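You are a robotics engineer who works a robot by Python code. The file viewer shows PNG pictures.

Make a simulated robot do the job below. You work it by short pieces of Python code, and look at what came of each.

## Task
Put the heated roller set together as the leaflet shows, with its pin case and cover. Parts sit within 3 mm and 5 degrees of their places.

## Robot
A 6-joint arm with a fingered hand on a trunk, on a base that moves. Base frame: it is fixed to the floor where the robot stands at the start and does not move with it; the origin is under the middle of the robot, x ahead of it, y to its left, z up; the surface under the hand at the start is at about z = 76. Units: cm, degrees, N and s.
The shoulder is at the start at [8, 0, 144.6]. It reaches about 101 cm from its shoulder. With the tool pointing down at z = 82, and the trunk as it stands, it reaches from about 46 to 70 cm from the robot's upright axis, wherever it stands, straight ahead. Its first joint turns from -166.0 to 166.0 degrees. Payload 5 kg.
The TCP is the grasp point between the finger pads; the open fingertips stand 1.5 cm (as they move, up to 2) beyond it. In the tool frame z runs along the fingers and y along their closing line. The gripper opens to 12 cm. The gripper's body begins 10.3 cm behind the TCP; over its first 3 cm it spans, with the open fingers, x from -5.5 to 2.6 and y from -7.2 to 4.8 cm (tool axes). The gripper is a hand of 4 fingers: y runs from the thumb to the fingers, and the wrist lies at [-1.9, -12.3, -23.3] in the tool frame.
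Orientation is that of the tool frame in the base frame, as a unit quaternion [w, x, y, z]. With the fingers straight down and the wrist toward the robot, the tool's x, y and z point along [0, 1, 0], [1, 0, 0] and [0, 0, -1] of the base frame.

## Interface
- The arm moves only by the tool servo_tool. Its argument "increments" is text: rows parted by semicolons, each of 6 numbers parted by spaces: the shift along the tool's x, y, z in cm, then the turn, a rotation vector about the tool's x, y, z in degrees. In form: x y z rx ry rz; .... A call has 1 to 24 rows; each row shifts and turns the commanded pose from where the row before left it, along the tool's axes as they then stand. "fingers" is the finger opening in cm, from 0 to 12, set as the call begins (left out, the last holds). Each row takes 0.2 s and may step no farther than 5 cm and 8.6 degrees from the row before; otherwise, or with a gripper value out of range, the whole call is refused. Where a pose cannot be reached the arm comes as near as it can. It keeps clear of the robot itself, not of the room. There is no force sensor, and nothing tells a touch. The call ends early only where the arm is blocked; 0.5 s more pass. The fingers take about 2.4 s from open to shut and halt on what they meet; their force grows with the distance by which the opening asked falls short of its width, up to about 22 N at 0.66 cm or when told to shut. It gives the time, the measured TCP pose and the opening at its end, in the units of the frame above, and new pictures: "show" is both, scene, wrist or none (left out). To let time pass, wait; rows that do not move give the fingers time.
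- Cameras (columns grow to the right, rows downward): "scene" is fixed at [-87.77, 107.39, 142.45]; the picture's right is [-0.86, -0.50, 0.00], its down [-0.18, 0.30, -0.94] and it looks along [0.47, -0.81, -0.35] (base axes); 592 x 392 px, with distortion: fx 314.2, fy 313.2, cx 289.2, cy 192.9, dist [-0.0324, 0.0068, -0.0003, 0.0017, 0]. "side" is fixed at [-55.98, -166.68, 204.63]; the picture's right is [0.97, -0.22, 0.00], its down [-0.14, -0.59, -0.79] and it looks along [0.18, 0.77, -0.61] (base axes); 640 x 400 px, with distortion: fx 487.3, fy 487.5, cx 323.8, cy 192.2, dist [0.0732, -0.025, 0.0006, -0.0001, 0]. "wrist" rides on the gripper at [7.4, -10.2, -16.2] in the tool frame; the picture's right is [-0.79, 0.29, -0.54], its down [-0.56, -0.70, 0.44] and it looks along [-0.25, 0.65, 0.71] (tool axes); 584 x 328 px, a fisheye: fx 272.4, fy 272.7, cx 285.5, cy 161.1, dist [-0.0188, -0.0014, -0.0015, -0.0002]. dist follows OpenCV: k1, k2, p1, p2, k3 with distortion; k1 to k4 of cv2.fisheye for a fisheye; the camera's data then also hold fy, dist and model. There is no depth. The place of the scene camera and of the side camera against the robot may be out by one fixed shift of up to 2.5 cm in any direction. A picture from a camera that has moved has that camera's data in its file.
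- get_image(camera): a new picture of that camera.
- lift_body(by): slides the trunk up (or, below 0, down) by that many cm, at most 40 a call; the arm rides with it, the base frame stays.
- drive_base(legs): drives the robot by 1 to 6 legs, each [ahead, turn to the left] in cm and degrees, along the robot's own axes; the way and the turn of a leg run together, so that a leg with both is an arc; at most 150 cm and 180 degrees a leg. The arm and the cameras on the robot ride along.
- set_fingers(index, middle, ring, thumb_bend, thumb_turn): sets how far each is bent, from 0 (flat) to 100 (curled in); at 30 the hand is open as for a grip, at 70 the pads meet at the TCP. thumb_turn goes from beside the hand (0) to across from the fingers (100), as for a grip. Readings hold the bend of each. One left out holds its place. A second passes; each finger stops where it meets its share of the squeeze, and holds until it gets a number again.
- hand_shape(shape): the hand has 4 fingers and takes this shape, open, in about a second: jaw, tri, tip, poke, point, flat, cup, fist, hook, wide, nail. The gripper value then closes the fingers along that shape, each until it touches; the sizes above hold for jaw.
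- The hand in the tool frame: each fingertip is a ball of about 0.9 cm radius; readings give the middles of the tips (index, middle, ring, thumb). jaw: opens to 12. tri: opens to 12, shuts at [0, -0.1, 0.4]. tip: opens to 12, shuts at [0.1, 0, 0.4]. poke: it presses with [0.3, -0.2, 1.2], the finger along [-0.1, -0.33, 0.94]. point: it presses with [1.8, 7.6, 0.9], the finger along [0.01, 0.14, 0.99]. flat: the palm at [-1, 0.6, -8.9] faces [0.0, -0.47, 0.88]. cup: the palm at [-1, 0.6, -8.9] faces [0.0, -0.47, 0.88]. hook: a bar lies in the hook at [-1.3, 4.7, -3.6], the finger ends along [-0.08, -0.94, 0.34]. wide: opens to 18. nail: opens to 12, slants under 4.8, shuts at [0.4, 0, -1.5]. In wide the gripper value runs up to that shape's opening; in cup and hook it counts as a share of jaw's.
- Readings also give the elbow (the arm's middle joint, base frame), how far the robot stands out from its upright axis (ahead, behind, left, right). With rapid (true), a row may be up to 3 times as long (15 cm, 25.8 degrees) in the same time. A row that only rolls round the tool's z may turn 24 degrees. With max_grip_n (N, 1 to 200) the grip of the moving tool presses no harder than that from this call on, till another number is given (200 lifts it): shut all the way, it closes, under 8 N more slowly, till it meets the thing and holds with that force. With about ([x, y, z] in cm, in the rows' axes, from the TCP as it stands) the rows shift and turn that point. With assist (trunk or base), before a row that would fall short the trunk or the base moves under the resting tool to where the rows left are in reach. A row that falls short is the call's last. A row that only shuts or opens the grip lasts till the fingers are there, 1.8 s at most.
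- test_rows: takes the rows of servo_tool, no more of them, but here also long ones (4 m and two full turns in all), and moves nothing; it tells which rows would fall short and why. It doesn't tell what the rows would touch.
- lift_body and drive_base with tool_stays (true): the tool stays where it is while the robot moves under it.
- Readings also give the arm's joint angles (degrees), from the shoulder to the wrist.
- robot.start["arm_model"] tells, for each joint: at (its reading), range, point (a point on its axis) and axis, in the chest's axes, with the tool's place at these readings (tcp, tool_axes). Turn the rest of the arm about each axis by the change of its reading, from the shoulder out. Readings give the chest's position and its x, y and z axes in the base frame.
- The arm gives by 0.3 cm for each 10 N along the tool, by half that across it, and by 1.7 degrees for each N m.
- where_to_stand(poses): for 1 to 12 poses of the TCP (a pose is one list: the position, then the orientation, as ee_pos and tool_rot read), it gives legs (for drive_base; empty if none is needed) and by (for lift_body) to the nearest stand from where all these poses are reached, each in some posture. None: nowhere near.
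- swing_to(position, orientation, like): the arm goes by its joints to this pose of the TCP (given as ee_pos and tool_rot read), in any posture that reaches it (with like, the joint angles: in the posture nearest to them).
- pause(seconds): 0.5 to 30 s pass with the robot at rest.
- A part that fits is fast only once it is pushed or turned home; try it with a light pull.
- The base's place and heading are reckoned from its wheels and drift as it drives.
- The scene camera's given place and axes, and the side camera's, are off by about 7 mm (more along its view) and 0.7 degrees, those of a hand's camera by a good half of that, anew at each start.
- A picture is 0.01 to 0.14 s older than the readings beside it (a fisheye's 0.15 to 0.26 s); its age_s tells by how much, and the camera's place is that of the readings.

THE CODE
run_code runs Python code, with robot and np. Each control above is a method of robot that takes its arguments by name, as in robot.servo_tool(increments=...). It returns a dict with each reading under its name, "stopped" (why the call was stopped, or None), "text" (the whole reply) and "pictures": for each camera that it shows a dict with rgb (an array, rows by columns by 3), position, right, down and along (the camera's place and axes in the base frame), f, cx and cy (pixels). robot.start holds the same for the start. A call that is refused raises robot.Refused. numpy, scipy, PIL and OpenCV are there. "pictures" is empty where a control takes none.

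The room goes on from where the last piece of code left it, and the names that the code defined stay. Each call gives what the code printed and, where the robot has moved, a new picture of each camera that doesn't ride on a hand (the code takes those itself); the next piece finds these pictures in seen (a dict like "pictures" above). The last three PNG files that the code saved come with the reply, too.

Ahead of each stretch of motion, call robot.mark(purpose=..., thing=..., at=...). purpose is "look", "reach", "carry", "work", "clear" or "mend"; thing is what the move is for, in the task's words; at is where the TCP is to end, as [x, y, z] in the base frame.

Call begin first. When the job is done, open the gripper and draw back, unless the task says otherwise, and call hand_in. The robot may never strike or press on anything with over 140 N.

Request:
begin()

```text
The code runs in /workdir/runs/start0.
time_s: 0.0
ee_pos: [50.54, 50.57, 107.23]
tool_rot: [0.0, 0.708, 0.707, 0.001]
gripper_width: 11.97
shape: jaw
bend: [30.0, 30.0, 30.0, 30.0, 97.0]
fingertips: [[0.84, 6.83, 0.36], [-1.43, 6.94, 0.46], [-3.62, 6.9, 0.05], [0.06, -6.89, 0.22]]
joint angles: [-58.0, 36.3, 0.0, 89.0, -31.4, -101.6, 45.0]
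elbow: [22.32, 23.13, 113.96]
trunk travel left (down, up): [-72.5, 11.5]
robot x, y, heading: [0.1, -0.14, -0.1]
stands out: [59.8, 29.6, 59.6, 33.8]
chest position: [-0.0, -0.0, 144.48]
chest axes: [[1.0, 0.0, -0.0001], [0.0, 1.0, -0.0002], [0.0001, 0.0002, 1.0]]
at 0 s; pictures: scene, side
```

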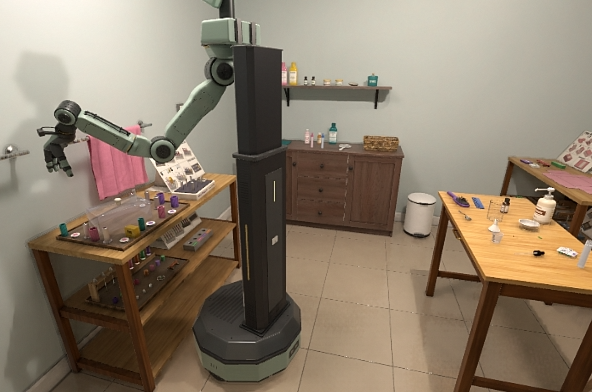

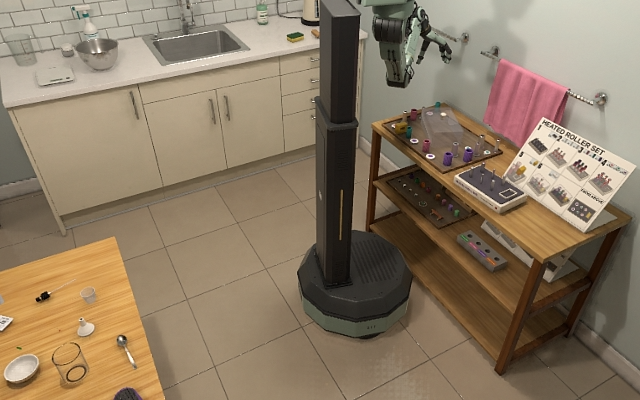

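```python
from PIL import Image
import cv2, json
print(robot.start.keys())
print(robot.start['text'])
print(robot.start['arm_model'])
P={}
for c in ['scene','side','wrist']:
    r=robot.get_image(camera=c)
    P[c]=r['pictures'][c]
    print(c,{k:v for k,v in P[c].items() if k!='rgb'})
def up(img,box,s,name):
    im=Image.fromarray(img).crop(box); im=im.resize((int(im.width*s),int(im.height*s)),Image.LANCZOS); im.save(name)
up(P['side']['rgb'],(370,80,640,270),5,'a.png')
up(P['scene']['rgb'],(20,120,250,320),5,'b.png')
up(P['wrist']['rgb'],(0,0,584,328),2.5,'c.png')
```

```text
dict_keys(['stopped', 'text', 'time_s', 'ee_pos', 'tool_rot', 'gripper_width', 'shape', 'bend', 'fingertips', 'joint angles', 'elbow', 'trunk travel left (down, up)', 'robot x, y, heading', 'stands out', 'chest position', 'chest axes', 'pictures', 'arm_model'])
time_s: 0.0
ee_pos: [50.54, 50.57, 107.23]
tool_rot: [0.0, 0.708, 0.707, 0.001]
gripper_width: 11.97
shape: jaw
bend: [30.0, 30.0, 30.0, 30.0, 97.0]
fingertips: [[0.84, 6.83, 0.36], [-1.43, 6.94, 0.46], [-3.62, 6.9, 0.05], [0.06, -6.89, 0.22]]
joint angles: [-58.0, 36.3, 0.0, 89.0, -31.4, -101.6, 45.0]
elbow: [22.32, 23.13, 113.96]
trunk travel left (down, up): [-72.5, 11.5]
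robot x, y, heading: [0.1, -0.14, -0.1]
stands out: [59.8, 29.6, 59.6, 33.8]
chest position: [-0.0, -0.0, 144.48]
chest axes: [[1.0, 0.0, -0.0001], [0.0, 1.0, -0.0002], [0.0001, 0.0002, 1.0]]
{'at': [-58.03, 36.32, 0.0, 89.0, -31.38, -101.63, 44.98], 'range': [[-164.0, 164.0], [-66.0, 124.0], [0.0, 0.0], [2.0, 147.0], [-164.0, 164.0], [-115.0, 115.0], [-172.0, 172.0]], 'point': [[7.99, -0.03, 10.51], [7.99, -0.03, 0.01], [11.82, 6.11, -9.83], [22.41, 23.08, -30.5], [28.29, 32.51, -27.37], [38.28, 48.5, -14.0], [42.49, 48.51, -19.59]], 'axis': [[0.0001, 0.0002, -1.0], [0.8483, -0.5295, 0.0], [0.0, 0.0, 0.0], [0.8483, -0.5295, 0.0], [0.432, 0.6921, 0.5782], [0.5648, -0.7075, 0.4248], [0.6015, 0.0006, -0.7988]], 'slides': [False, False, False, False, False, False, False], 'tcp': [50.56, 50.46, -37.31], 'tool_axes': [[-0.0002, 1.0, 0.0006], [1.0, 0.0002, -0.0004], [-0.0004, 0.0006, -1.0]]}
scene {'position': array([-87.77, 107.39, 142.45]), 'right': array([-0.864 , -0.5035,  0.    ]), 'down': array([-0.1758,  0.3017, -0.9371]), 'along': array([ 0.4718, -0.8096, -0.3492]), 'f': 314.2, 'cx': 289.2, 'cy': 192.9, 'fy': 313.2, 'dist': array([-0.0324,  0.0068, -0.0003,  0.0017,  0.    ]), 'model': 'radial', 'age_s': 0.076}
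side {'position': array([ -55.98, -166.68,  204.63]), 'right': array([ 0.9744, -0.2247,  0.    ]), 'down': array([-0.1363, -0.5913, -0.7949]), 'along': array([ 0.1786,  0.7745, -0.6068]), 'f': 487.3, 'cx': 323.8, 'cy': 192.2, 'fy': 487.5, 'dist': array([ 0.0732, -0.025 ,  0.0006, -0.0001,  0.    ]), 'model': 'radial', 'age_s': 0.075}
wrist {'position': array([ 40.36,  57.9 , 123.5 ]), 'right': array([ 0.2885, -0.7887,  0.543 ]), 'down': array([-0.7001, -0.5605, -0.4422]), 'along': array([ 0.6531, -0.2526, -0.7138]), 'f': 272.4, 'cx': 285.5, 'cy': 161.1, 'fy': 272.7, 'dist': array([-0.0188, -0.0014, -0.0015, -0.0002]), 'model': 'fisheye', 'age_s': 0.188}
at 0 s; pictures: a.png, b.png, c.png
```

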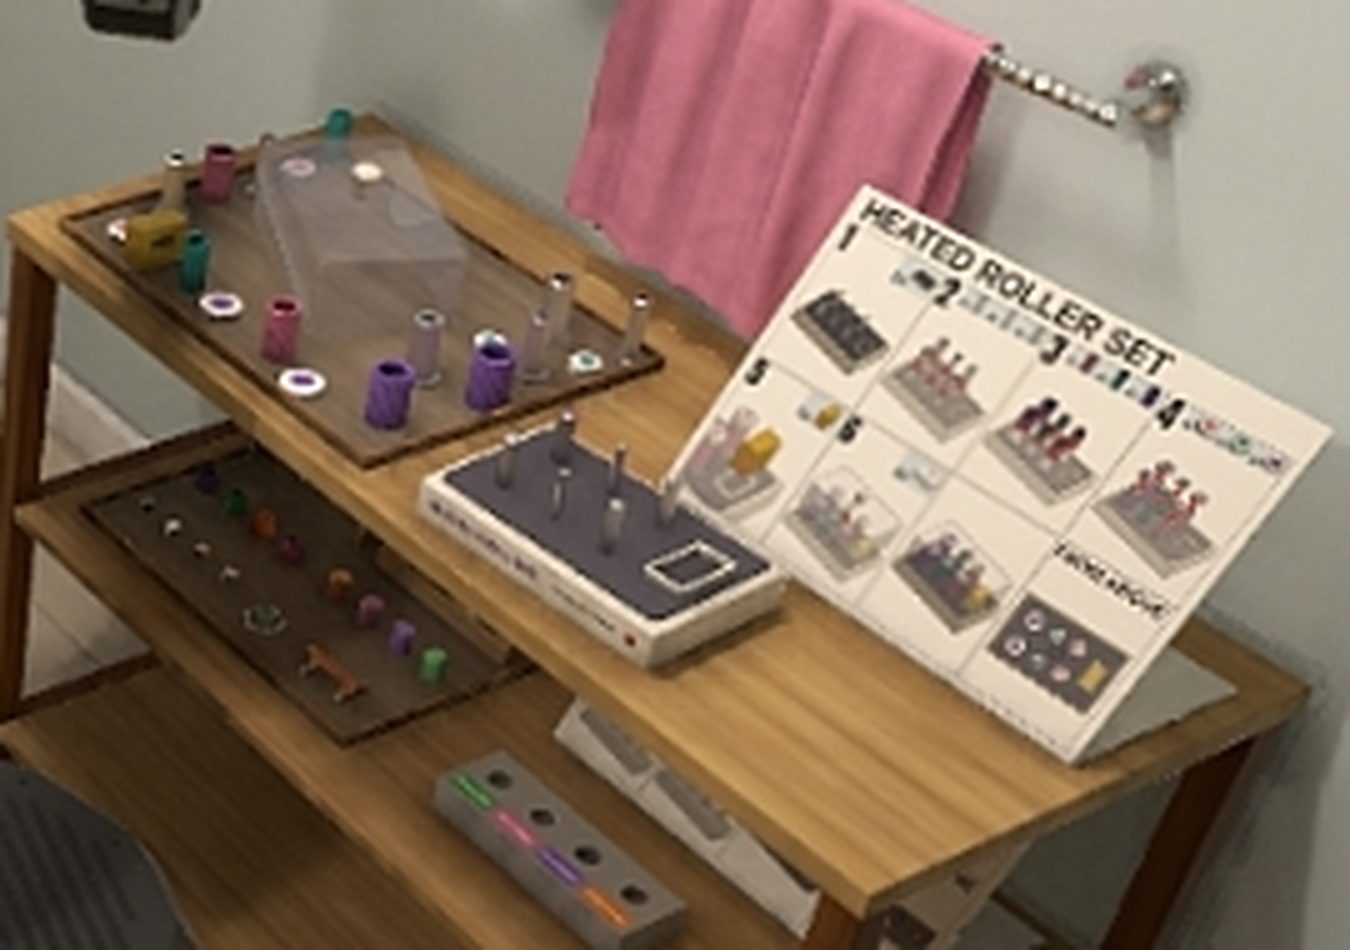

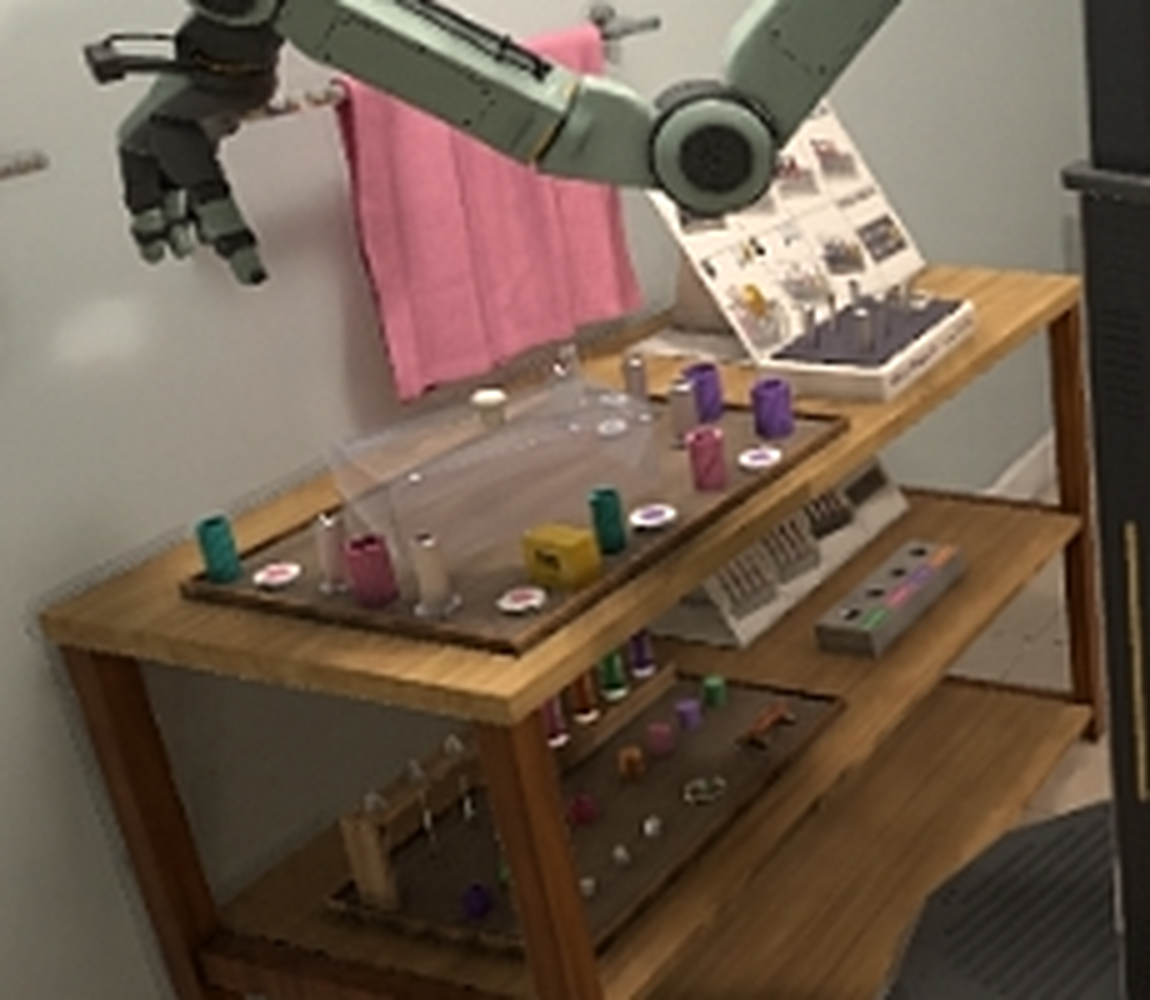

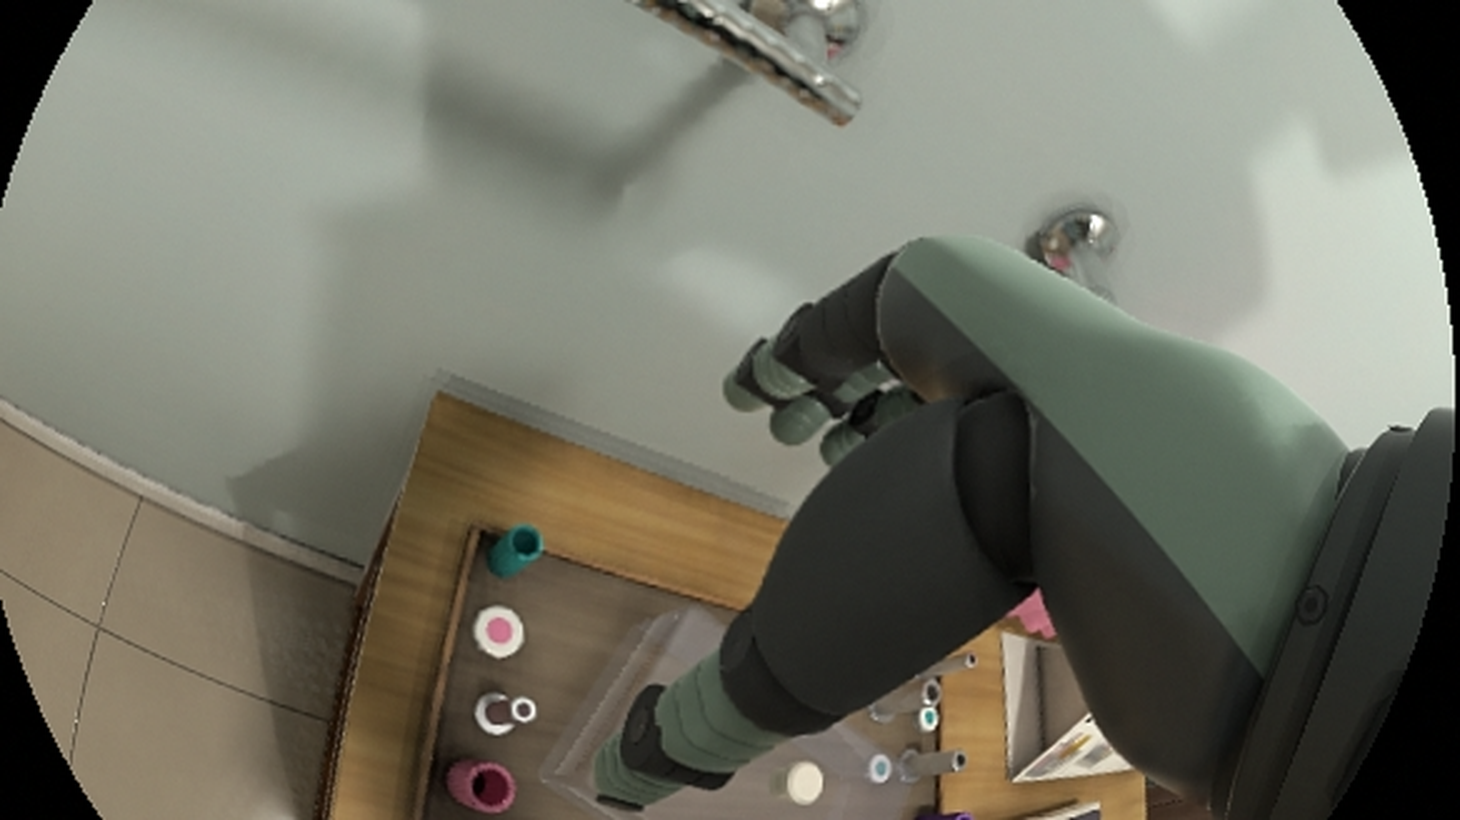

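```python
import os
src = r'''
import numpy as np, cv2
from PIL import Image, ImageDraw
from scipy.spatial.transform import Rotation as Rot
def camK(c): return np.array([[c['f'],0,c['cx']],[0,c.get('fy',c['f']),c['cy']],[0,0,1.]])
def camR(c):
    R=np.array([c['right'],c['down'],c['along']],float)
    u,s,vt=np.linalg.svd(R); return u@vt
def proj(c,X):
    X=np.atleast_2d(np.array(X,float)); Y=(X-c['position'])@camR(c).T
    if c['model']=='fisheye':
        r=np.hypot(Y[:,0],Y[:,1]); th=np.arctan2(r,Y[:,2]); k=c['dist']
        td=th*(1+k[0]*th**2+k[1]*th**4+k[2]*th**6+k[3]*th**8)
        s=td/np.maximum(r,1e-9)
        return np.stack([c['f']*Y[:,0]*s+c['cx'],c['fy']*Y[:,1]*s+c['cy']],1)
    p,_=cv2.projectPoints(Y.reshape(-1,1,3),np.zeros(3),np.zeros(3),camK(c),np.array(c['dist'],float))
    return p.reshape(-1,2)
def ray(c,uv):
    uv=np.atleast_2d(np.array(uv,float))
    if c['model']=='fisheye':
        x=(uv[:,0]-c['cx'])/c['f']; y=(uv[:,1]-c['cy'])/c['fy']; td=np.hypot(x,y); th=td.copy(); k=c['dist']
        for i in range(20):
            th=td/(1+k[0]*th**2+k[1]*th**4+k[2]*th**6+k[3]*th**8)
        s=np.sin(th)/np.maximum(td,1e-9); d=np.stack([x*s,y*s,np.cos(th)],1)
    else:
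        p=cv2.undistortPoints(uv.reshape(-1,1,2),camK(c),np.array(c['dist'],float)).reshape(-1,2)
        d=np.c_[p,np.ones(len(p))]; d/=np.linalg.norm(d,axis=1)[:,None]
    return d@camR(c)
def onz(c,uv,z):
    d=ray(c,uv); t=(z-c['position'][2])/d[:,2]; return (c['position']+d*t[:,None]).squeeze()
def tri(obs):
    A=np.zeros((3,3)); b=np.zeros(3)
    for c,uv in obs:
        d=ray(c,uv)[0]; M=np.eye(3)-np.outer(d,d); A+=M; b+=M@c['position']
    X=np.linalg.solve(A,b)
    return X,[np.round(proj(c,X)[0]-uv,1) for c,uv in obs]
def up(img,box,s,name=None,grid=0):
    im=Image.fromarray(np.clip(img,0,255).astype(np.uint8)).crop(box); im=im.resize((int(im.width*s),int(im.height*s)),Image.BICUBIC)
    if grid:
        d=ImageDraw.Draw(im)
        for x in range((box[0]//grid+1)*grid,box[2],grid):
            X=(x-box[0]+.5)*s; d.line([X,0,X,8],fill=(255,255,0)); d.text((X+2,8),str(x),fill=(255,255,0))
        for y in range((box[1]//grid+1)*grid,box[3],grid):
            Y=(y-box[1]+.5)*s; d.line([0,Y,8,Y],fill=(255,255,0)); d.text((10,Y-4),str(y),fill=(255,255,0))
    if name: im.save(name)
    return im
def q2R(q): return Rot.from_quat([q[1],q[2],q[3],q[0]]).as_matrix()
def R2q(R):
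    q=Rot.from_matrix(R).as_quat(); return [q[3],q[0],q[1],q[2]]
'''
exec(src)
def avg(cam,n=8):
    L=[robot.get_image(camera=cam)['pictures'][cam] for i in range(n)]
    c=dict(L[-1]); c['rgb']=np.mean([l['rgb'].astype(float) for l in L],0); return c
S0=avg('side');C0=avg('scene');W0=avg('wrist')
print(np.std(S0['rgb']-P['side']['rgb']))
up(S0['rgb'],(495,110,640,240),9,'a.png',10)
up(S0['rgb'],(375,95,535,220),9,'b.png',10)
up(C0['rgb'],(40,165,220,265),8,'c.png',10)
```

```text
0.8216163355365816
at 0 s; pictures: a.png, b.png, c.png
```

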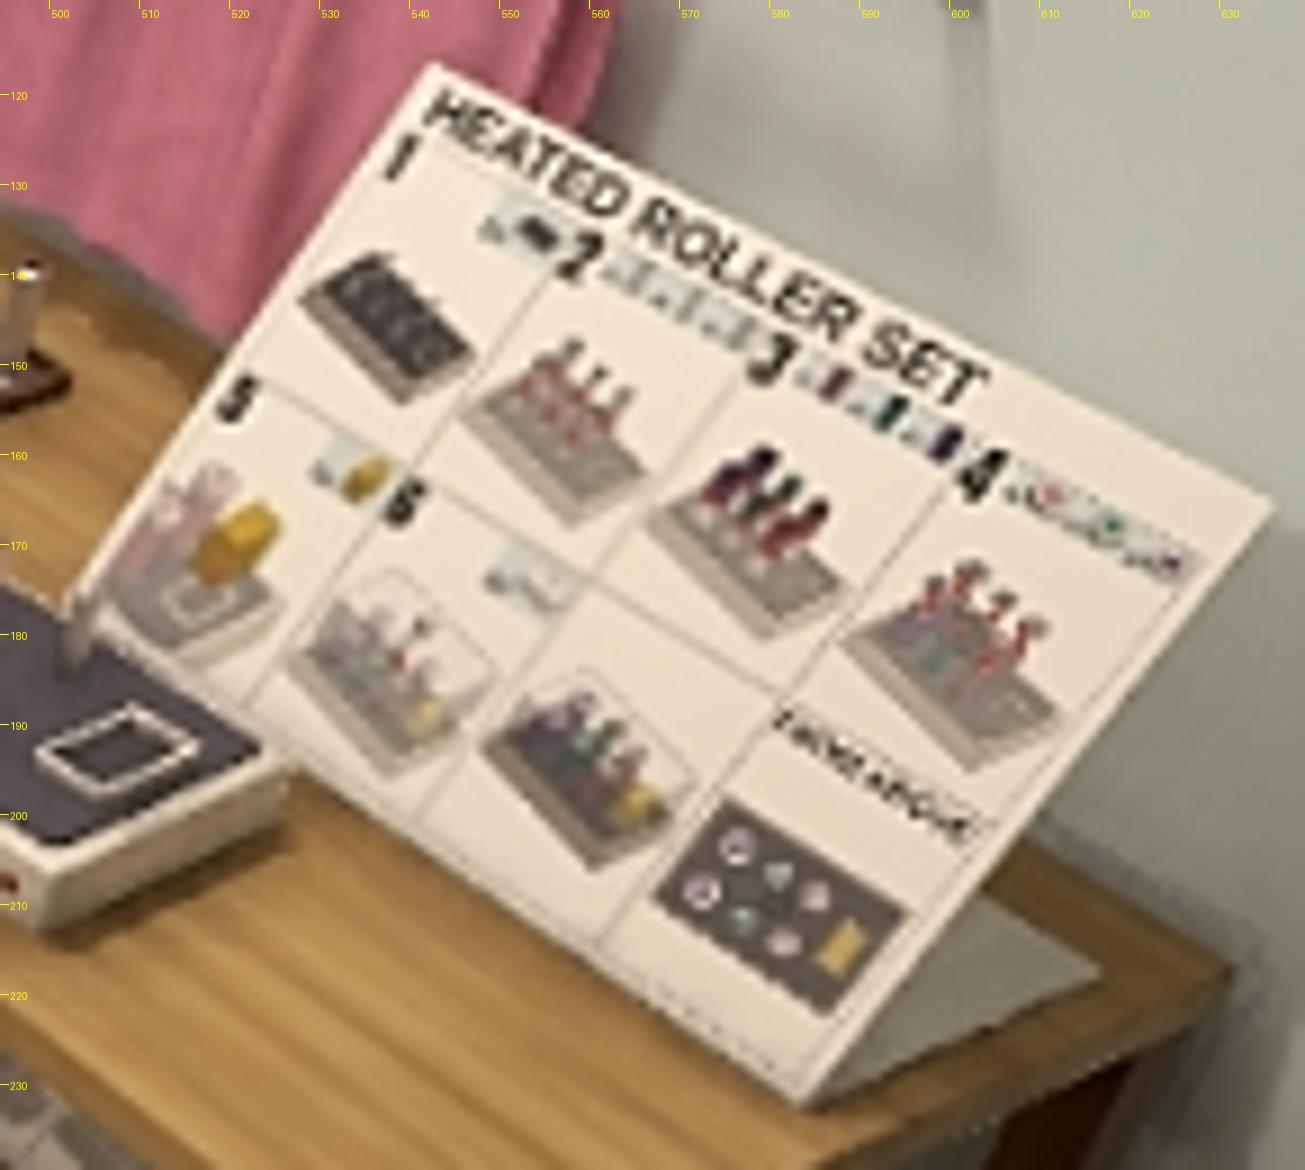

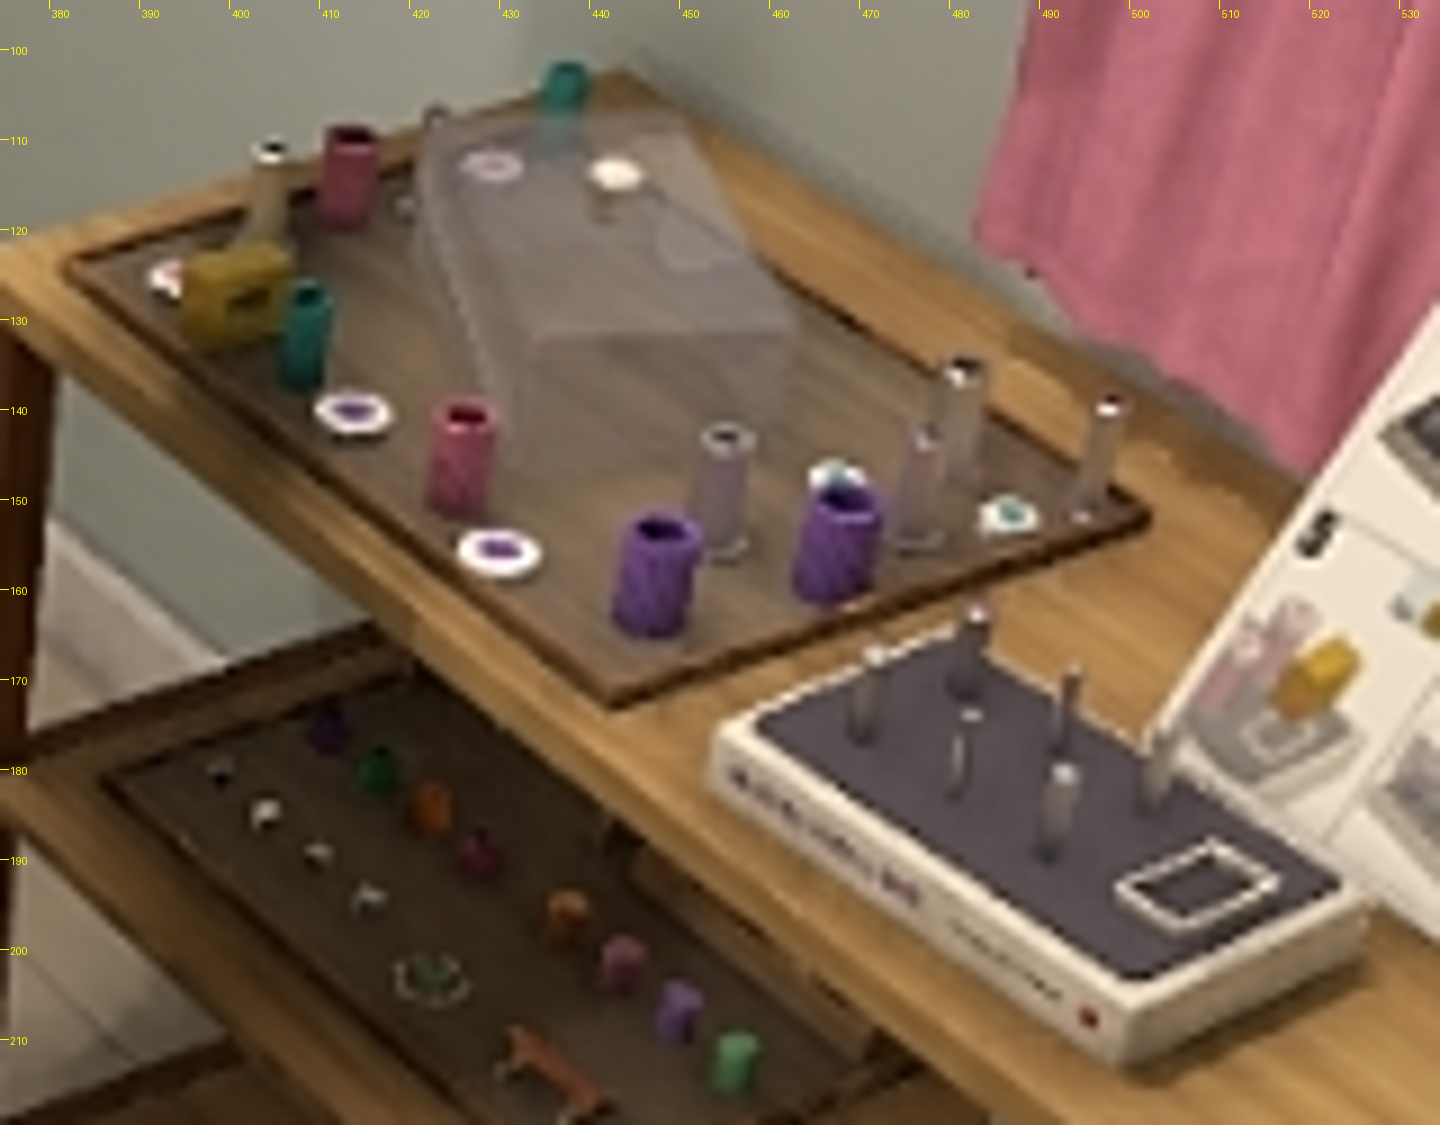

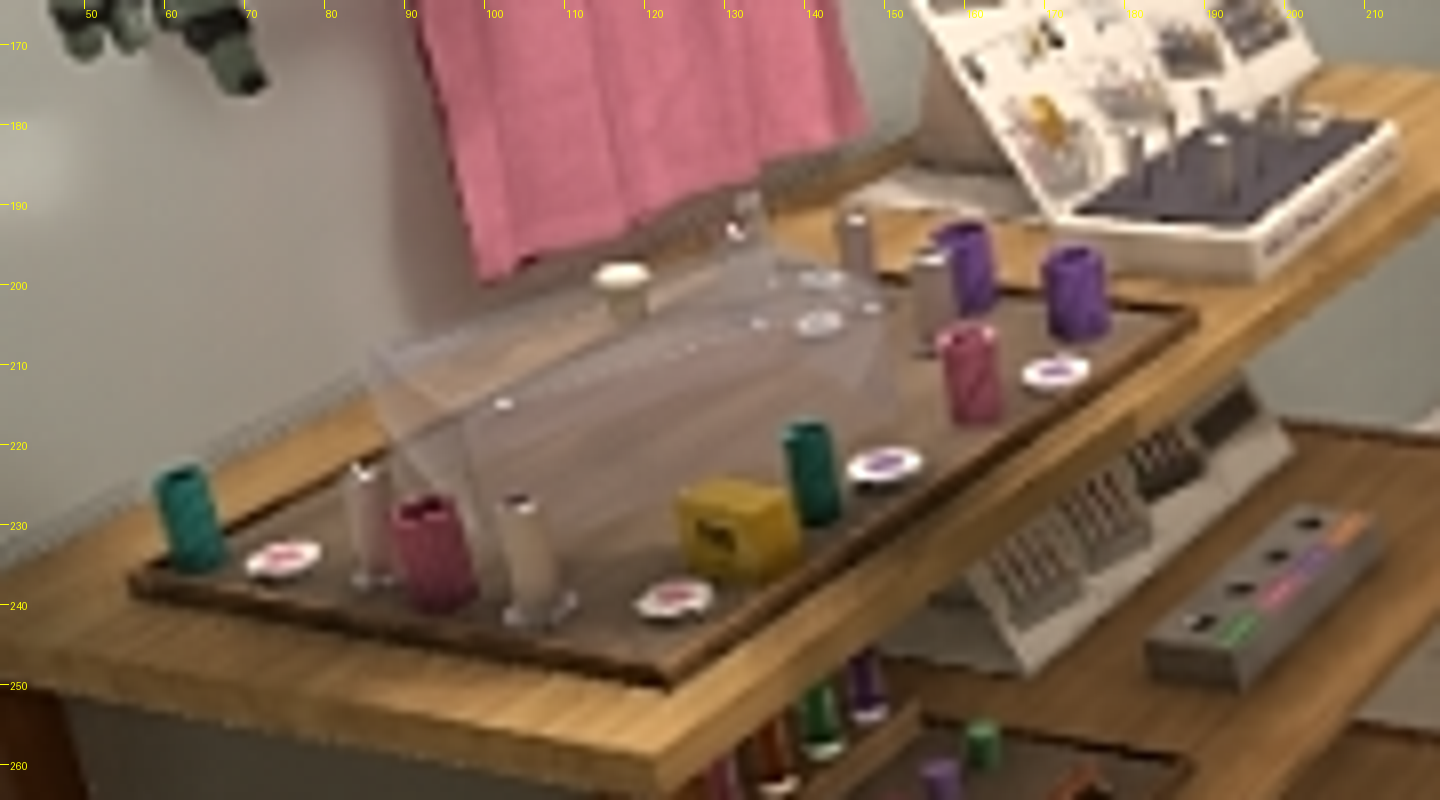

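```python
def sb(x,y): return (375+x/9-.5,95+y/9-.5)
def cb(x,y): return (40+x/8-.5,165+y/8-.5)
def wb(x,y): return (x/2.5-.5,y/2.5-.5)
def sa(x,y): return (495+x/9-.5,110+y/9-.5)
pts={
'teal_far_top':[(S0,sb(566,70)),(C0,cb(180,475)),(W0,wb(526,541))],
'pinkcap_far':[(S0,sb(492,163)),(C0,cb(282,556)),(W0,wb(499,630))],
'core_l1_top':[(S0,sb(436,113)),(C0,cb(364,470)),(W0,wb(523,709))],
'pink_l_top':[(S0,sb(352,134)),(C0,cb(425,505)),(W0,wb(490,785))],
'core_l2_top':[(S0,sb(273,150)),(C0,cb(519,502))],
'pinkcap_near':[(S0,sb(182,274)),(C0,cb(675,595))],
'teal_near_top':[(S0,sb(309,291)),(C0,cb(807,430))],
'purcap1':[(S0,sb(354,410)),(C0,cb(885,461))],
'pink_near_top':[(S0,sb(467,414)),(C0,cb(968,334))],
'purcap2':[(S0,sb(499,549)),(C0,cb(1056,370))],
'pur1_top':[(S0,sb(661,529)),(C0,cb(1073,255))],
'pur2_top':[(S0,sb(849,496)),(C0,cb(962,230))],
'core_r1_top':[(S0,sb(728,437)),(C0,cb(930,256))],
'core_r2_top':[(S0,sb(928,435)),(C0,cb(855,217)),(W0,wb(958,761))],
'core_r3_top':[(S0,sb(964,367)),(C0,cb(735,226)),(W0,wb(931,692))],
'core_r4_top':[(S0,sb(1110,405)),(C0,cb(748,200)),(W0,wb(970,660))],
'tealcap1':[(S0,sb(838,476)),(C0,cb(820,322)),(W0,wb(880,767))],
'tealcap2':[(S0,sb(1010,513)),(C0,cb(820,278)),(W0,wb(929,717))],
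'knob':[(S0,sb(616,173)),(C0,cb(622,274)),(W0,wb(805,782))],
'tray_nl':[(S0,sb(62,265)),(C0,cb(668,672))],
'tray_nr':[(S0,sb(612,696)),(C0,cb(1198,312))],
'base_nl':[(S0,sb(715,730)),(C0,cb(1255,233))],
'base_nr':[(S0,sb(1130,1005)),(C0,cb(1395,122))],
'table_nl':[(S0,(371.5,123.5)),(C0,cb(657,765))],
'pin':[(S0,sb(238,262)),(C0,cb(735,490))],
}
for k,v in pts.items():
    X,e=tri(v); print(k,X.round(1),e)
for k,uv in dict(tl=(432,62),tr=(1276,502),br=(803,1105),tabfr=(1235,965)).items(): print(k,onz(S0,sa(*uv),76))
print(onz(S0,(543,261),76),onz(S0,sb(625,70),76),onz(W0,wb(438,392),76))
```

```text
teal_far_top [57.7 52.5 83.2] [array([ 0.8, -0.4]), array([ 1.3, -0.2]), array([-3.7, -0.3])]
pinkcap_far [53.  50.6 78.6] [array([ 0.9, -0.4]), array([ 1.3, -0. ]), array([-3.2, -0.2])]
core_l1_top [47.7 48.  83.9] [array([ 1. , -0.5]), array([0.8, 0.2]), array([-2.8,  1. ])]
pink_l_top [42.5 47.8 83.1] [array([ 1. , -0.3]), array([0.7, 0. ]), array([-3.2,  1.2])]
core_l2_top [36.5 46.1 83.9] [array([ 0.3, -0.6]), array([0.5, 0.6])]
pinkcap_near [30.3 42.5 78.5] [array([ 0.3, -0.5]), array([0.5, 0.5])]
teal_near_top [33.3 31.6 83. ] [array([ 0.2, -0.4]), array([0.4, 0.4])]
purcap1 [34.5 26.3 78.5] [array([ 0.4, -0.6]), array([0.6, 0.6])]
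pink_near_top [36.9 17.7 82.9] [array([ 0.4, -0.6]), array([0.5, 0.5])]
purcap2 [36.9 11.7 78.2] [array([ 0.4, -0.7]), array([0.5, 0.6])]
pur1_top [42.2  5.1 82.9] [array([ 0.4, -0.7]), array([0.5, 0.5])]
pur2_top [52.7  5.6 82.9] [array([ 0.3, -0.5]), array([0.3, 0.4])]
core_r1_top [48.6 11.3 83.7] [array([ 0.3, -0.6]), array([0.4, 0.5])]
core_r2_top [58.6  9.2 83.7] [array([ 0.1, -0.9]), array([0.8, 0.7]), array([ 0.3, -0.9])]
core_r3_top [63.6 14.9 83.9] [array([ 0.3, -0.9]), array([0.8, 0.7]), array([ 0. , -0.6])]
core_r4_top [69.2  9.9 83.6] [array([-0.1, -0.7]), array([1.2, 0.1]), array([-0.9, -1.6])]
tealcap1 [57.1 14.1 78.3] [array([ 0.2, -0.6]), array([0.8, 0.2]), array([-0.7, -0.6])]
tealcap2 [64.2  8.8 78.3] [array([ 0.1, -0.7]), array([1. , 0.1]), array([-0.9, -1.1])]
knob [50.1 30.6 88.8] [array([ 0.4, -0.6]), array([0.8, 0.2]), array([-1.3, -0.3])]
tray_nl [24.5 46.8 77.6] [array([ 0.4, -0.7]), array([0.7, 0.7])]
tray_nr [37.8 -1.  77.4] [array([ 0.6, -0.9]), array([0.6, 0.6])]
base_nl [39.5 -8.4 80.4] [array([ 0.8, -1.2]), array([0.7, 0.8])]
base_nr [ 48.4 -32.2  80.3] [array([ 1. , -1.4]), array([0.7, 0.8])]
table_nl [20.3 50.7 76. ] [array([ 0.1, -0.2]), array([0.2, 0.2])]
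pin [31.5 37.4 82.1] [array([ 0.4, -0.7]), array([0.7, 0.7])]
tl [111.31204099  36.4948085   76.        ]
tr [125.57967975 -14.7411183   76.        ]
br [ 74.01562806 -49.85720125  76.        ]
tabfr [ 98.0450799  -45.74727746  76.        ]
[ 50.1277742  -60.37432152  76.        ] [67.42701622 64.29089    76.        ] [67.71343743 62.89438592 76.        ]
at 0 s; pictures: none, as the robot has not moved
```

```python
AM=robot.start['arm_model']
src2=r'''
def fk(q,chest=np.array([0,0,144.48]),full=False):
    R=np.eye(3); t=np.zeros(3); pts=[]
    for i in range(7):
        p=np.array(AM['point'][i]); pts.append(R@p+t+chest)
        if i==2: continue
        a=np.array(AM['axis'][i]); a=a/np.linalg.norm(a)
        Ri=Rot.from_rotvec(a*np.radians(q[i]-AM['at'][i])).as_matrix()
        t=t+R@(p-Ri@p); R=R@Ri
    P=R@np.array(AM['tcp'])+t+chest; T=R@np.array(AM['tool_axes']).T
    return (P,T,pts) if full else (P,T)
from scipy.optimize import least_squares
def ik(P,T,q0,chest=np.array([0,0,144.48])):
    idx=[0,1,3,4,5,6]
    def f(x):
        q=np.zeros(7); q[idx]=x; p,t=fk(q,chest)
        return np.r_[p-P,30*Rot.from_matrix(t@T.T).as_rotvec()]
    s=least_squares(f,np.array(q0,float)[idx]); q=np.zeros(7); q[idx]=s.x
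    return q,np.linalg.norm(s.fun)
R0=np.array([[0,1,0],[1,0,0],[0,0,-1.]]).T
def Ry(yaw,pitch=0,roll=0):
    # yaw: heading of tool y (thumb->fingers); pitch>0: fingers lean forward (about tool x)
    return Rot.from_euler('z',yaw,degrees=True).as_matrix()@R0@Rot.from_euler('xy',[-pitch,roll],degrees=True).as_matrix()
def rowto(P0,T0,P1,T1):
    return np.r_[T0.T@(np.array(P1)-P0),np.degrees(Rot.from_matrix(T0.T@T1).as_rotvec())]
def fmt(rows): return '; '.join(' '.join('%.4f'%v for v in r) for r in rows)
'''
exec(src2)
cur=robot.start
Pc=np.array(cur['ee_pos']);Tc=q2R(cur['tool_rot'])
print(fk(cur['joint angles']),Pc)
print(Ry(0,20)[:,2])
r=robot.test_rows(increments=fmt([rowto(Pc,Tc,[50,-20,100],Ry(0))])); print(r['text'])
for name,p in dict(purcap2=(36.9,11.7,78),pur1=(42.2,5.1,82),core4=(69.2,9.9,82),teal=(57.7,52.5,82),post=(46,-12,86),case=(53,-26,84),pinkcap=(30.3,42.5,78)).items():
    print(name)
    for yaw in [-90,-60,-30,0,30,60,90,120]:
        q,e=ik(np.array(p),Ry(yaw),[-np.degrees(np.arctan2(p[1],p[0]-8)),10,0,80,0,-60,0])
        r=robot.test_rows(increments=fmt([rowto(Pc,Tc,p,Ry(yaw))]))
        print('  ',yaw,q.round(0),round(e,2),r['text'][:150].replace('\n',' '))
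```

```text
very row is in reach fingertips at the last pose, as now bent (base frame): [[70.1, 3.0, 81.6], [67.9, 2.9, 81.5], [65.7, 2.9, 82.1], [69.2, 16.7, 81
   -60 [-20.  29.   0.  58. -37. -82.  84.] 0.0 every row is in reach fingertips at the last pose, as now bent (base frame): [[73.4, 4.3, 81.6], [71.5, 3.1, 81.5], [69.6, 2.0, 82.0], [65.8, 15.8, 81
   -30 [-16.  20.   0.  73. -28. -68.  51.] 0.0 every row is in reach fingertips at the last pose, as now bent (base frame): [[75.5, 7.1, 81.6], [74.5, 5.2, 81.5], [73.4, 3.3, 82.0], [63.3, 13.3, 81
   0 [ -9.  17.   0.  78.  -7. -58.  11.] 0.0 every row is in reach fingertips at the last pose, as now bent (base frame): [[76.0, 10.6, 81.6], [76.2, 8.4, 81.5], [76.2, 6.2, 82.0], [62.3, 9.8, 81
   30 [ -2.  20.   0.  73.  19. -60. -32.] 0.0 every row is in reach fingertips at the last pose, as now bent (base frame): [[74.7, 13.9, 81.6], [75.9, 12.1, 81.5], [77.0, 10.2, 82.0], [63.3, 6.4, 
   60 [  2.  29.   0.  59.  34. -71. -68.] 0.0 every row is in reach fingertips at the last pose, as now bent (base frame): [[71.9, 16.1, 81.6], [73.9, 15.1, 81.5], [75.8, 14.0, 82.0], [65.8, 3.8, 
   90 [   2.   45.    0.   28.   38.  -78. -102.] 0.0 every row is in reach fingertips at the last pose, as now bent (base frame): [[68.4, 16.6, 81.6], [70.6, 16.7, 81.5], [72.8, 16.7, 82.0], [69.3, 2.9, 
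   120 [  -0.   55.    0.   12.   31.  -84. -128.] 3.23 would fall short: row 1 (row 1: the arm is stretched; short by 4.8 cm and 12.0 degrees; the last pose is in reach with the trunk moved by -10.0 cm; wi
teal
   -90 [-53.  58.   0.  12. -21. -87. 146.] 10.95 would fall short: row 1 (row 1: the arm is stretched; short by 12.0 cm and 41.0 degrees; no clear posture reaches the last pose from here; with assist
   -60 [-55.  56.   0.  12. -33. -78. 124.] 7.35 would fall short: row 1 (row 1: the arm is stretched; short by 9.0 cm and 20.0 degrees; the last pose is in reach with the trunk moved by -35.0 cm; wi
   -30 [-56.  54.   0.  12. -40. -65. 102.] 3.11 would fall short: row 1 (row 1: the arm is stretched; short by 4.4 cm and 5.0 degrees; the last pose is in reach with the trunk moved by -10.0 cm; wit
   0 [-54.  44.   0.  31. -36. -56.  69.] 0.0 every row is in reach fingertips at the last pose, as now bent (base frame): [[64.5, 53.2, 81.6], [64.6, 51.0, 81.5], [64.6, 48.8, 82.0], [50.8, 52.4,
   30 [-48.  36.   0.  47. -15. -48.  25.] 0.0 every row is in reach fingertips at the last pose, as now bent (base frame): [[63.2, 56.5, 81.6], [64.4, 54.6, 81.5], [65.5, 52.7, 82.0], [51.7, 48.9,
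   60 [-42.  38.   0.  42.  15. -46. -25.] 0.0 every row is in reach fingertips at the last pose, as now bent (base frame): [[60.4, 58.7, 81.6], [62.3, 57.7, 81.5], [64.2, 56.6, 82.0], [54.2, 46.4,
   90 [-38.  53.   0.  12.  40. -47. -75.] 0.99 would fall short: row 1 (row 1: the arm is stretched; short by 1.0 cm and 3.0 degrees; the last pose is in reach with the trunk moved by -15.0 cm; wit
   120 [ -37.   55.    0.   12.   40.  -62. -100.] 5.22 would fall short: row 1 (row 1: the arm is stretched; short by 4.3 cm and 19.0 degrees; the last pose is in reach with the trunk moved by -20.0 cm; wi
post
   -90 [  -0.   -2.    0.  108.  -38. -103.   81.] 0.0 every row is in reach fingertips at the last pose, as now bent (base frame): [[46.9, -18.9, 85.7], [44.7, -19.0, 85.6], [42.5, -19.0, 86.1], [46.1, -5
   -60 [  4. -10.   0. 116. -30. -84.  53.] 0.0 every row is in reach fingertips at the last pose, as now bent (base frame): [[50.2, -17.6, 85.7], [48.3, -18.8, 85.6], [46.4, -19.9, 86.1], [42.6, -6
   -30 [ 16. -14.   0. 120.  -9. -69.  15.] 0.0 every row is in reach fingertips at the last pose, as now bent (base frame): [[52.4, -14.8, 85.7], [51.4, -16.8, 85.6], [50.3, -18.7, 86.1], [40.1, -8
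   0 [ 28. -12.   0. 117.  17. -73. -29.] 0.0 every row is in reach fingertips at the last pose, as now bent (base frame): [[52.9, -11.3, 85.7], [53.0, -13.5, 85.6], [53.0, -15.7, 86.1], [39.2, -1
   30 [ 35.  -4.   0. 110.  33. -89. -61.] 0.0 every row is in reach fingertips at the last pose, as now bent (base frame): [[51.6, -8.0, 85.7], [52.8, -9.9, 85.6], [53.9, -11.8, 86.1], [40.1, -15.
   60 [  35.    5.    0.  100.   38. -105.  -85.] 0.0 every row is in reach fingertips at the last pose, as now bent (base frame): [[48.8, -5.8, 85.7], [50.7, -6.8, 85.6], [52.7, -7.9, 86.1], [42.7, -18.1
   90 [  31.   13.    0.   90.   36. -119. -108.] 0.0 would fall short: row 1 (row 1: joint 5 at its end (1 is at the shoulder); short by 4.5 cm and 7.0 degrees; the last pose is in reach with the trunk m
   120 [  25.   18.    0.   82.   26. -129. -134.] 0.0 would fall short: row 1 (row 1: joint 5 at its end (1 is at the shoulder); short by 16.6 cm and 30.0 degrees; the last pose is in reach with the trunk
case
   -90 [ 18.  10.   0.  90. -35. -88.  70.] 0.0 every row is in reach fingertips at the last pose, as now bent (base frame): [[53.9, -32.9, 83.7], [51.7, -33.0, 83.6], [49.5, -33.0, 84.1], [53.1, -1
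   -60 [ 24.   4.   0.  98. -22. -72.  38.] 0.0 every row is in reach fingertips at the last pose, as now bent (base frame): [[57.2, -31.6, 83.7], [55.4, -32.8, 83.6], [53.5, -33.9, 84.1], [49.7, -2
   -30 [ 33.   3.   0. 100.   2. -65.  -3.] 0.0 every row is in reach fingertips at the last pose, as now bent (base frame): [[59.4, -28.8, 83.7], [58.4, -30.8, 83.6], [57.3, -32.7, 84.1], [47.1, -2
   0 [ 40.   7.   0.  94.  24. -73. -42.] 0.0 every row is in reach fingertips at the last pose, as now bent (base frame): [[59.9, -25.3, 83.7], [60.0, -27.5, 83.6], [60.0, -29.7, 84.1], [46.2, -2
   30 [ 44.  16.   0.  83.  35. -87. -72.] 0.0 every row is in reach fingertips at the last pose, as now bent (base frame): [[58.6, -22.0, 83.7], [59.8, -23.9, 83.6], [60.9, -25.8, 84.1], [47.1, -2
   60 [  43.   26.    0.   67.   37. -100.  -99.] 0.0 every row is in reach fingertips at the last pose, as now bent (base frame): [[55.8, -19.8, 83.7], [57.8, -20.8, 83.6], [59.7, -21.9, 84.1], [49.7, -3
   90 [  39.   36.    0.   50.   29. -109. -125.] 0.0 every row is in reach fingertips at the last pose, as now bent (base frame): [[52.3, -19.3, 83.7], [54.5, -19.2, 83.6], [56.7, -19.2, 84.1], [53.1, -3
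   120 [  34.   44.    0.   34.   16. -111. -153.] 0.0 would fall short: row 1 (row 1: joint 5 at its end (1 is at the shoulder); short by 22.0 cm and 33.0 degrees; another posture of the arm reaches the l
pinkcap
   -90 [ -70.   35.    0.   41.  -13. -111.  159.] 0.0 would fall short: row 1 (row 1: joint 5 at its end (1 is at the shoulder); short by 15.4 cm and 39.0 degrees; another posture of the arm reaches the l
   -60 [ -74.   25.    0.   58.  -27. -109.  132.] 0.0 every row is in reach fingertips at the last pose, as now bent (base frame): [[34.4, 36.9, 77.7], [32.5, 35.7, 77.6], [30.6, 34.6, 78.1], [26.8, 48.3,
   -30 [-77.  15.   0.  73. -36. -99. 105.] 0.0 every row is in reach fingertips at the last pose, as now bent (base frame): [[36.6, 39.7, 77.7], [35.6, 37.7, 77.6], [34.5, 35.8, 78.1], [24.3, 45.8,
   0 [-76.   5.   0.  86. -36. -83.  78.] 0.0 every row is in reach fingertips at the last pose, as now bent (base frame): [[37.1, 43.2, 77.7], [37.2, 41.0, 77.6], [37.2, 38.8, 78.1], [23.4, 42.3,
   30 [-70.  -2.   0.  94. -25. -65.  45.] 0.0 every row is in reach fingertips at the last pose, as now bent (base frame): [[35.8, 46.4, 77.7], [37.0, 44.6, 77.6], [38.1, 42.7, 78.1], [24.3, 38.9,
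   60 [-60.  -3.   0.  96.  -0. -56.   0.] 0.0 every row is in reach fingertips at the last pose, as now bent (base frame): [[33.0, 48.6, 77.7], [34.9, 47.6, 77.6], [36.9, 46.5, 78.1], [26.9, 36.4,
   90 [-51.   1.   0.  91.  25. -64. -44.] 0.0 every row is in reach fingertips at the last pose, as now bent (base frame): [[29.5, 49.1, 77.7], [31.7, 49.3, 77.6], [33.9, 49.3, 78.1], [30.3, 35.4,
   120 [-47.  10.   0.  81.  36. -80. -76.] 0.0 every row is in reach fingertips at the last pose, as now bent (base frame): [[26.2, 47.8, 77.7], [28.0, 49.0, 77.6], [29.9, 50.1, 78.1], [33.8, 36.4,
at 0 s; pictures: scene, side
```

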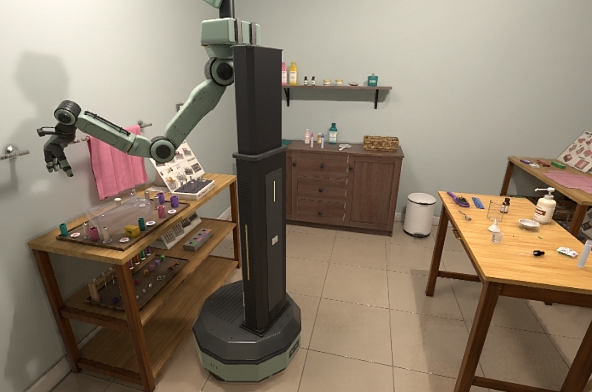

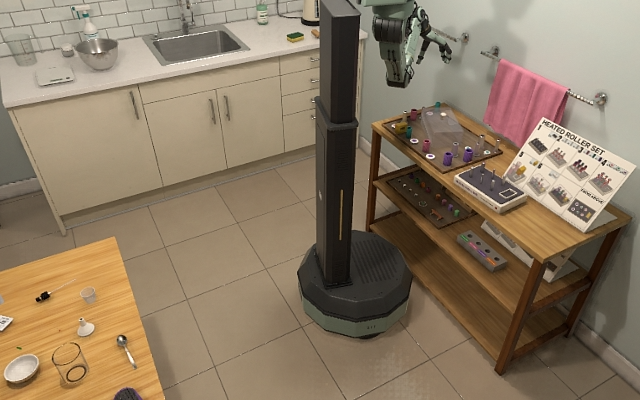

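```python
for name,p in dict(purcap2=(36.9,11.7,78),purcap1=(34.5,26.3,78),pink=(36.9,17.7,82),pur1=(42.2,5.1,82),post=(45,-11,92),post2=(45,-11,86)).items():
    s=name
    for yaw in [-90,-60,-45,-30,-15,0,15,30,45,60,75,90]:
        r=robot.test_rows(increments=fmt([rowto(Pc,Tc,p,Ry(yaw))]))
        s+=' %d:%s'%(yaw,'ok' if r['text'].startswith('every') else 'NO')
    print(s)
r=robot.test_rows(increments=fmt([rowto(Pc,Tc,(36.9,11.7,78),Ry(15))])); print(r['text'], r.keys())
up(C0['rgb'],(0,110,220,210),6,'a.png',10)
up(S0['rgb'],(420,20,640,160),6,'b.png',10)
```

```text
purcap2 -90:NO -60:ok -45:ok -30:NO -15:NO 0:NO 15:NO 30:NO 45:NO 60:NO 75:ok 90:ok
purcap1 -90:NO -60:ok -45:ok -30:ok -15:ok 0:ok 15:ok 30:ok 45:NO 60:ok 75:ok 90:ok
pink -90:NO -60:ok -45:ok -30:ok -15:ok 0:NO 15:NO 30:NO 45:NO 60:NO 75:ok 90:ok
pur1 -90:NO -60:ok -45:ok -30:NO -15:NO 0:NO 15:NO 30:NO 45:ok 60:ok 75:ok 90:ok
post -90:NO -60:ok -45:ok -30:ok -15:ok 0:ok 15:ok 30:ok 45:ok 60:ok 75:NO 90:NO
post2 -90:ok -60:ok -45:ok -30:ok -15:NO 0:ok 15:ok 30:ok 45:ok 60:ok 75:ok 90:NO
would fall short: row 1 (row 1: the arm would meet the robot's body; short by 11.0 cm and 4.0 degrees; no clear posture reaches the last pose from here; it does with the base -10.0 cm ahead and 0.0 to the left; it does with the tool turned by [-8.0, 29.0, 0.0] degrees about the base axes; with assist the robot looks for a place from which the rows are in reach)
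fingertips at the last pose, as now bent (base frame): [[43.3, 14.1, 77.7], [44.0, 12.0, 77.6], [44.5, 9.9, 78.1], [30.3, 9.8, 77.9]] dict_keys(['stopped', 'text', 'would fall short', 'fingertips at the last pose, as now bent (base frame)', 'pictures'])
at 0 s; pictures: scene, side, a.png, b.png
```

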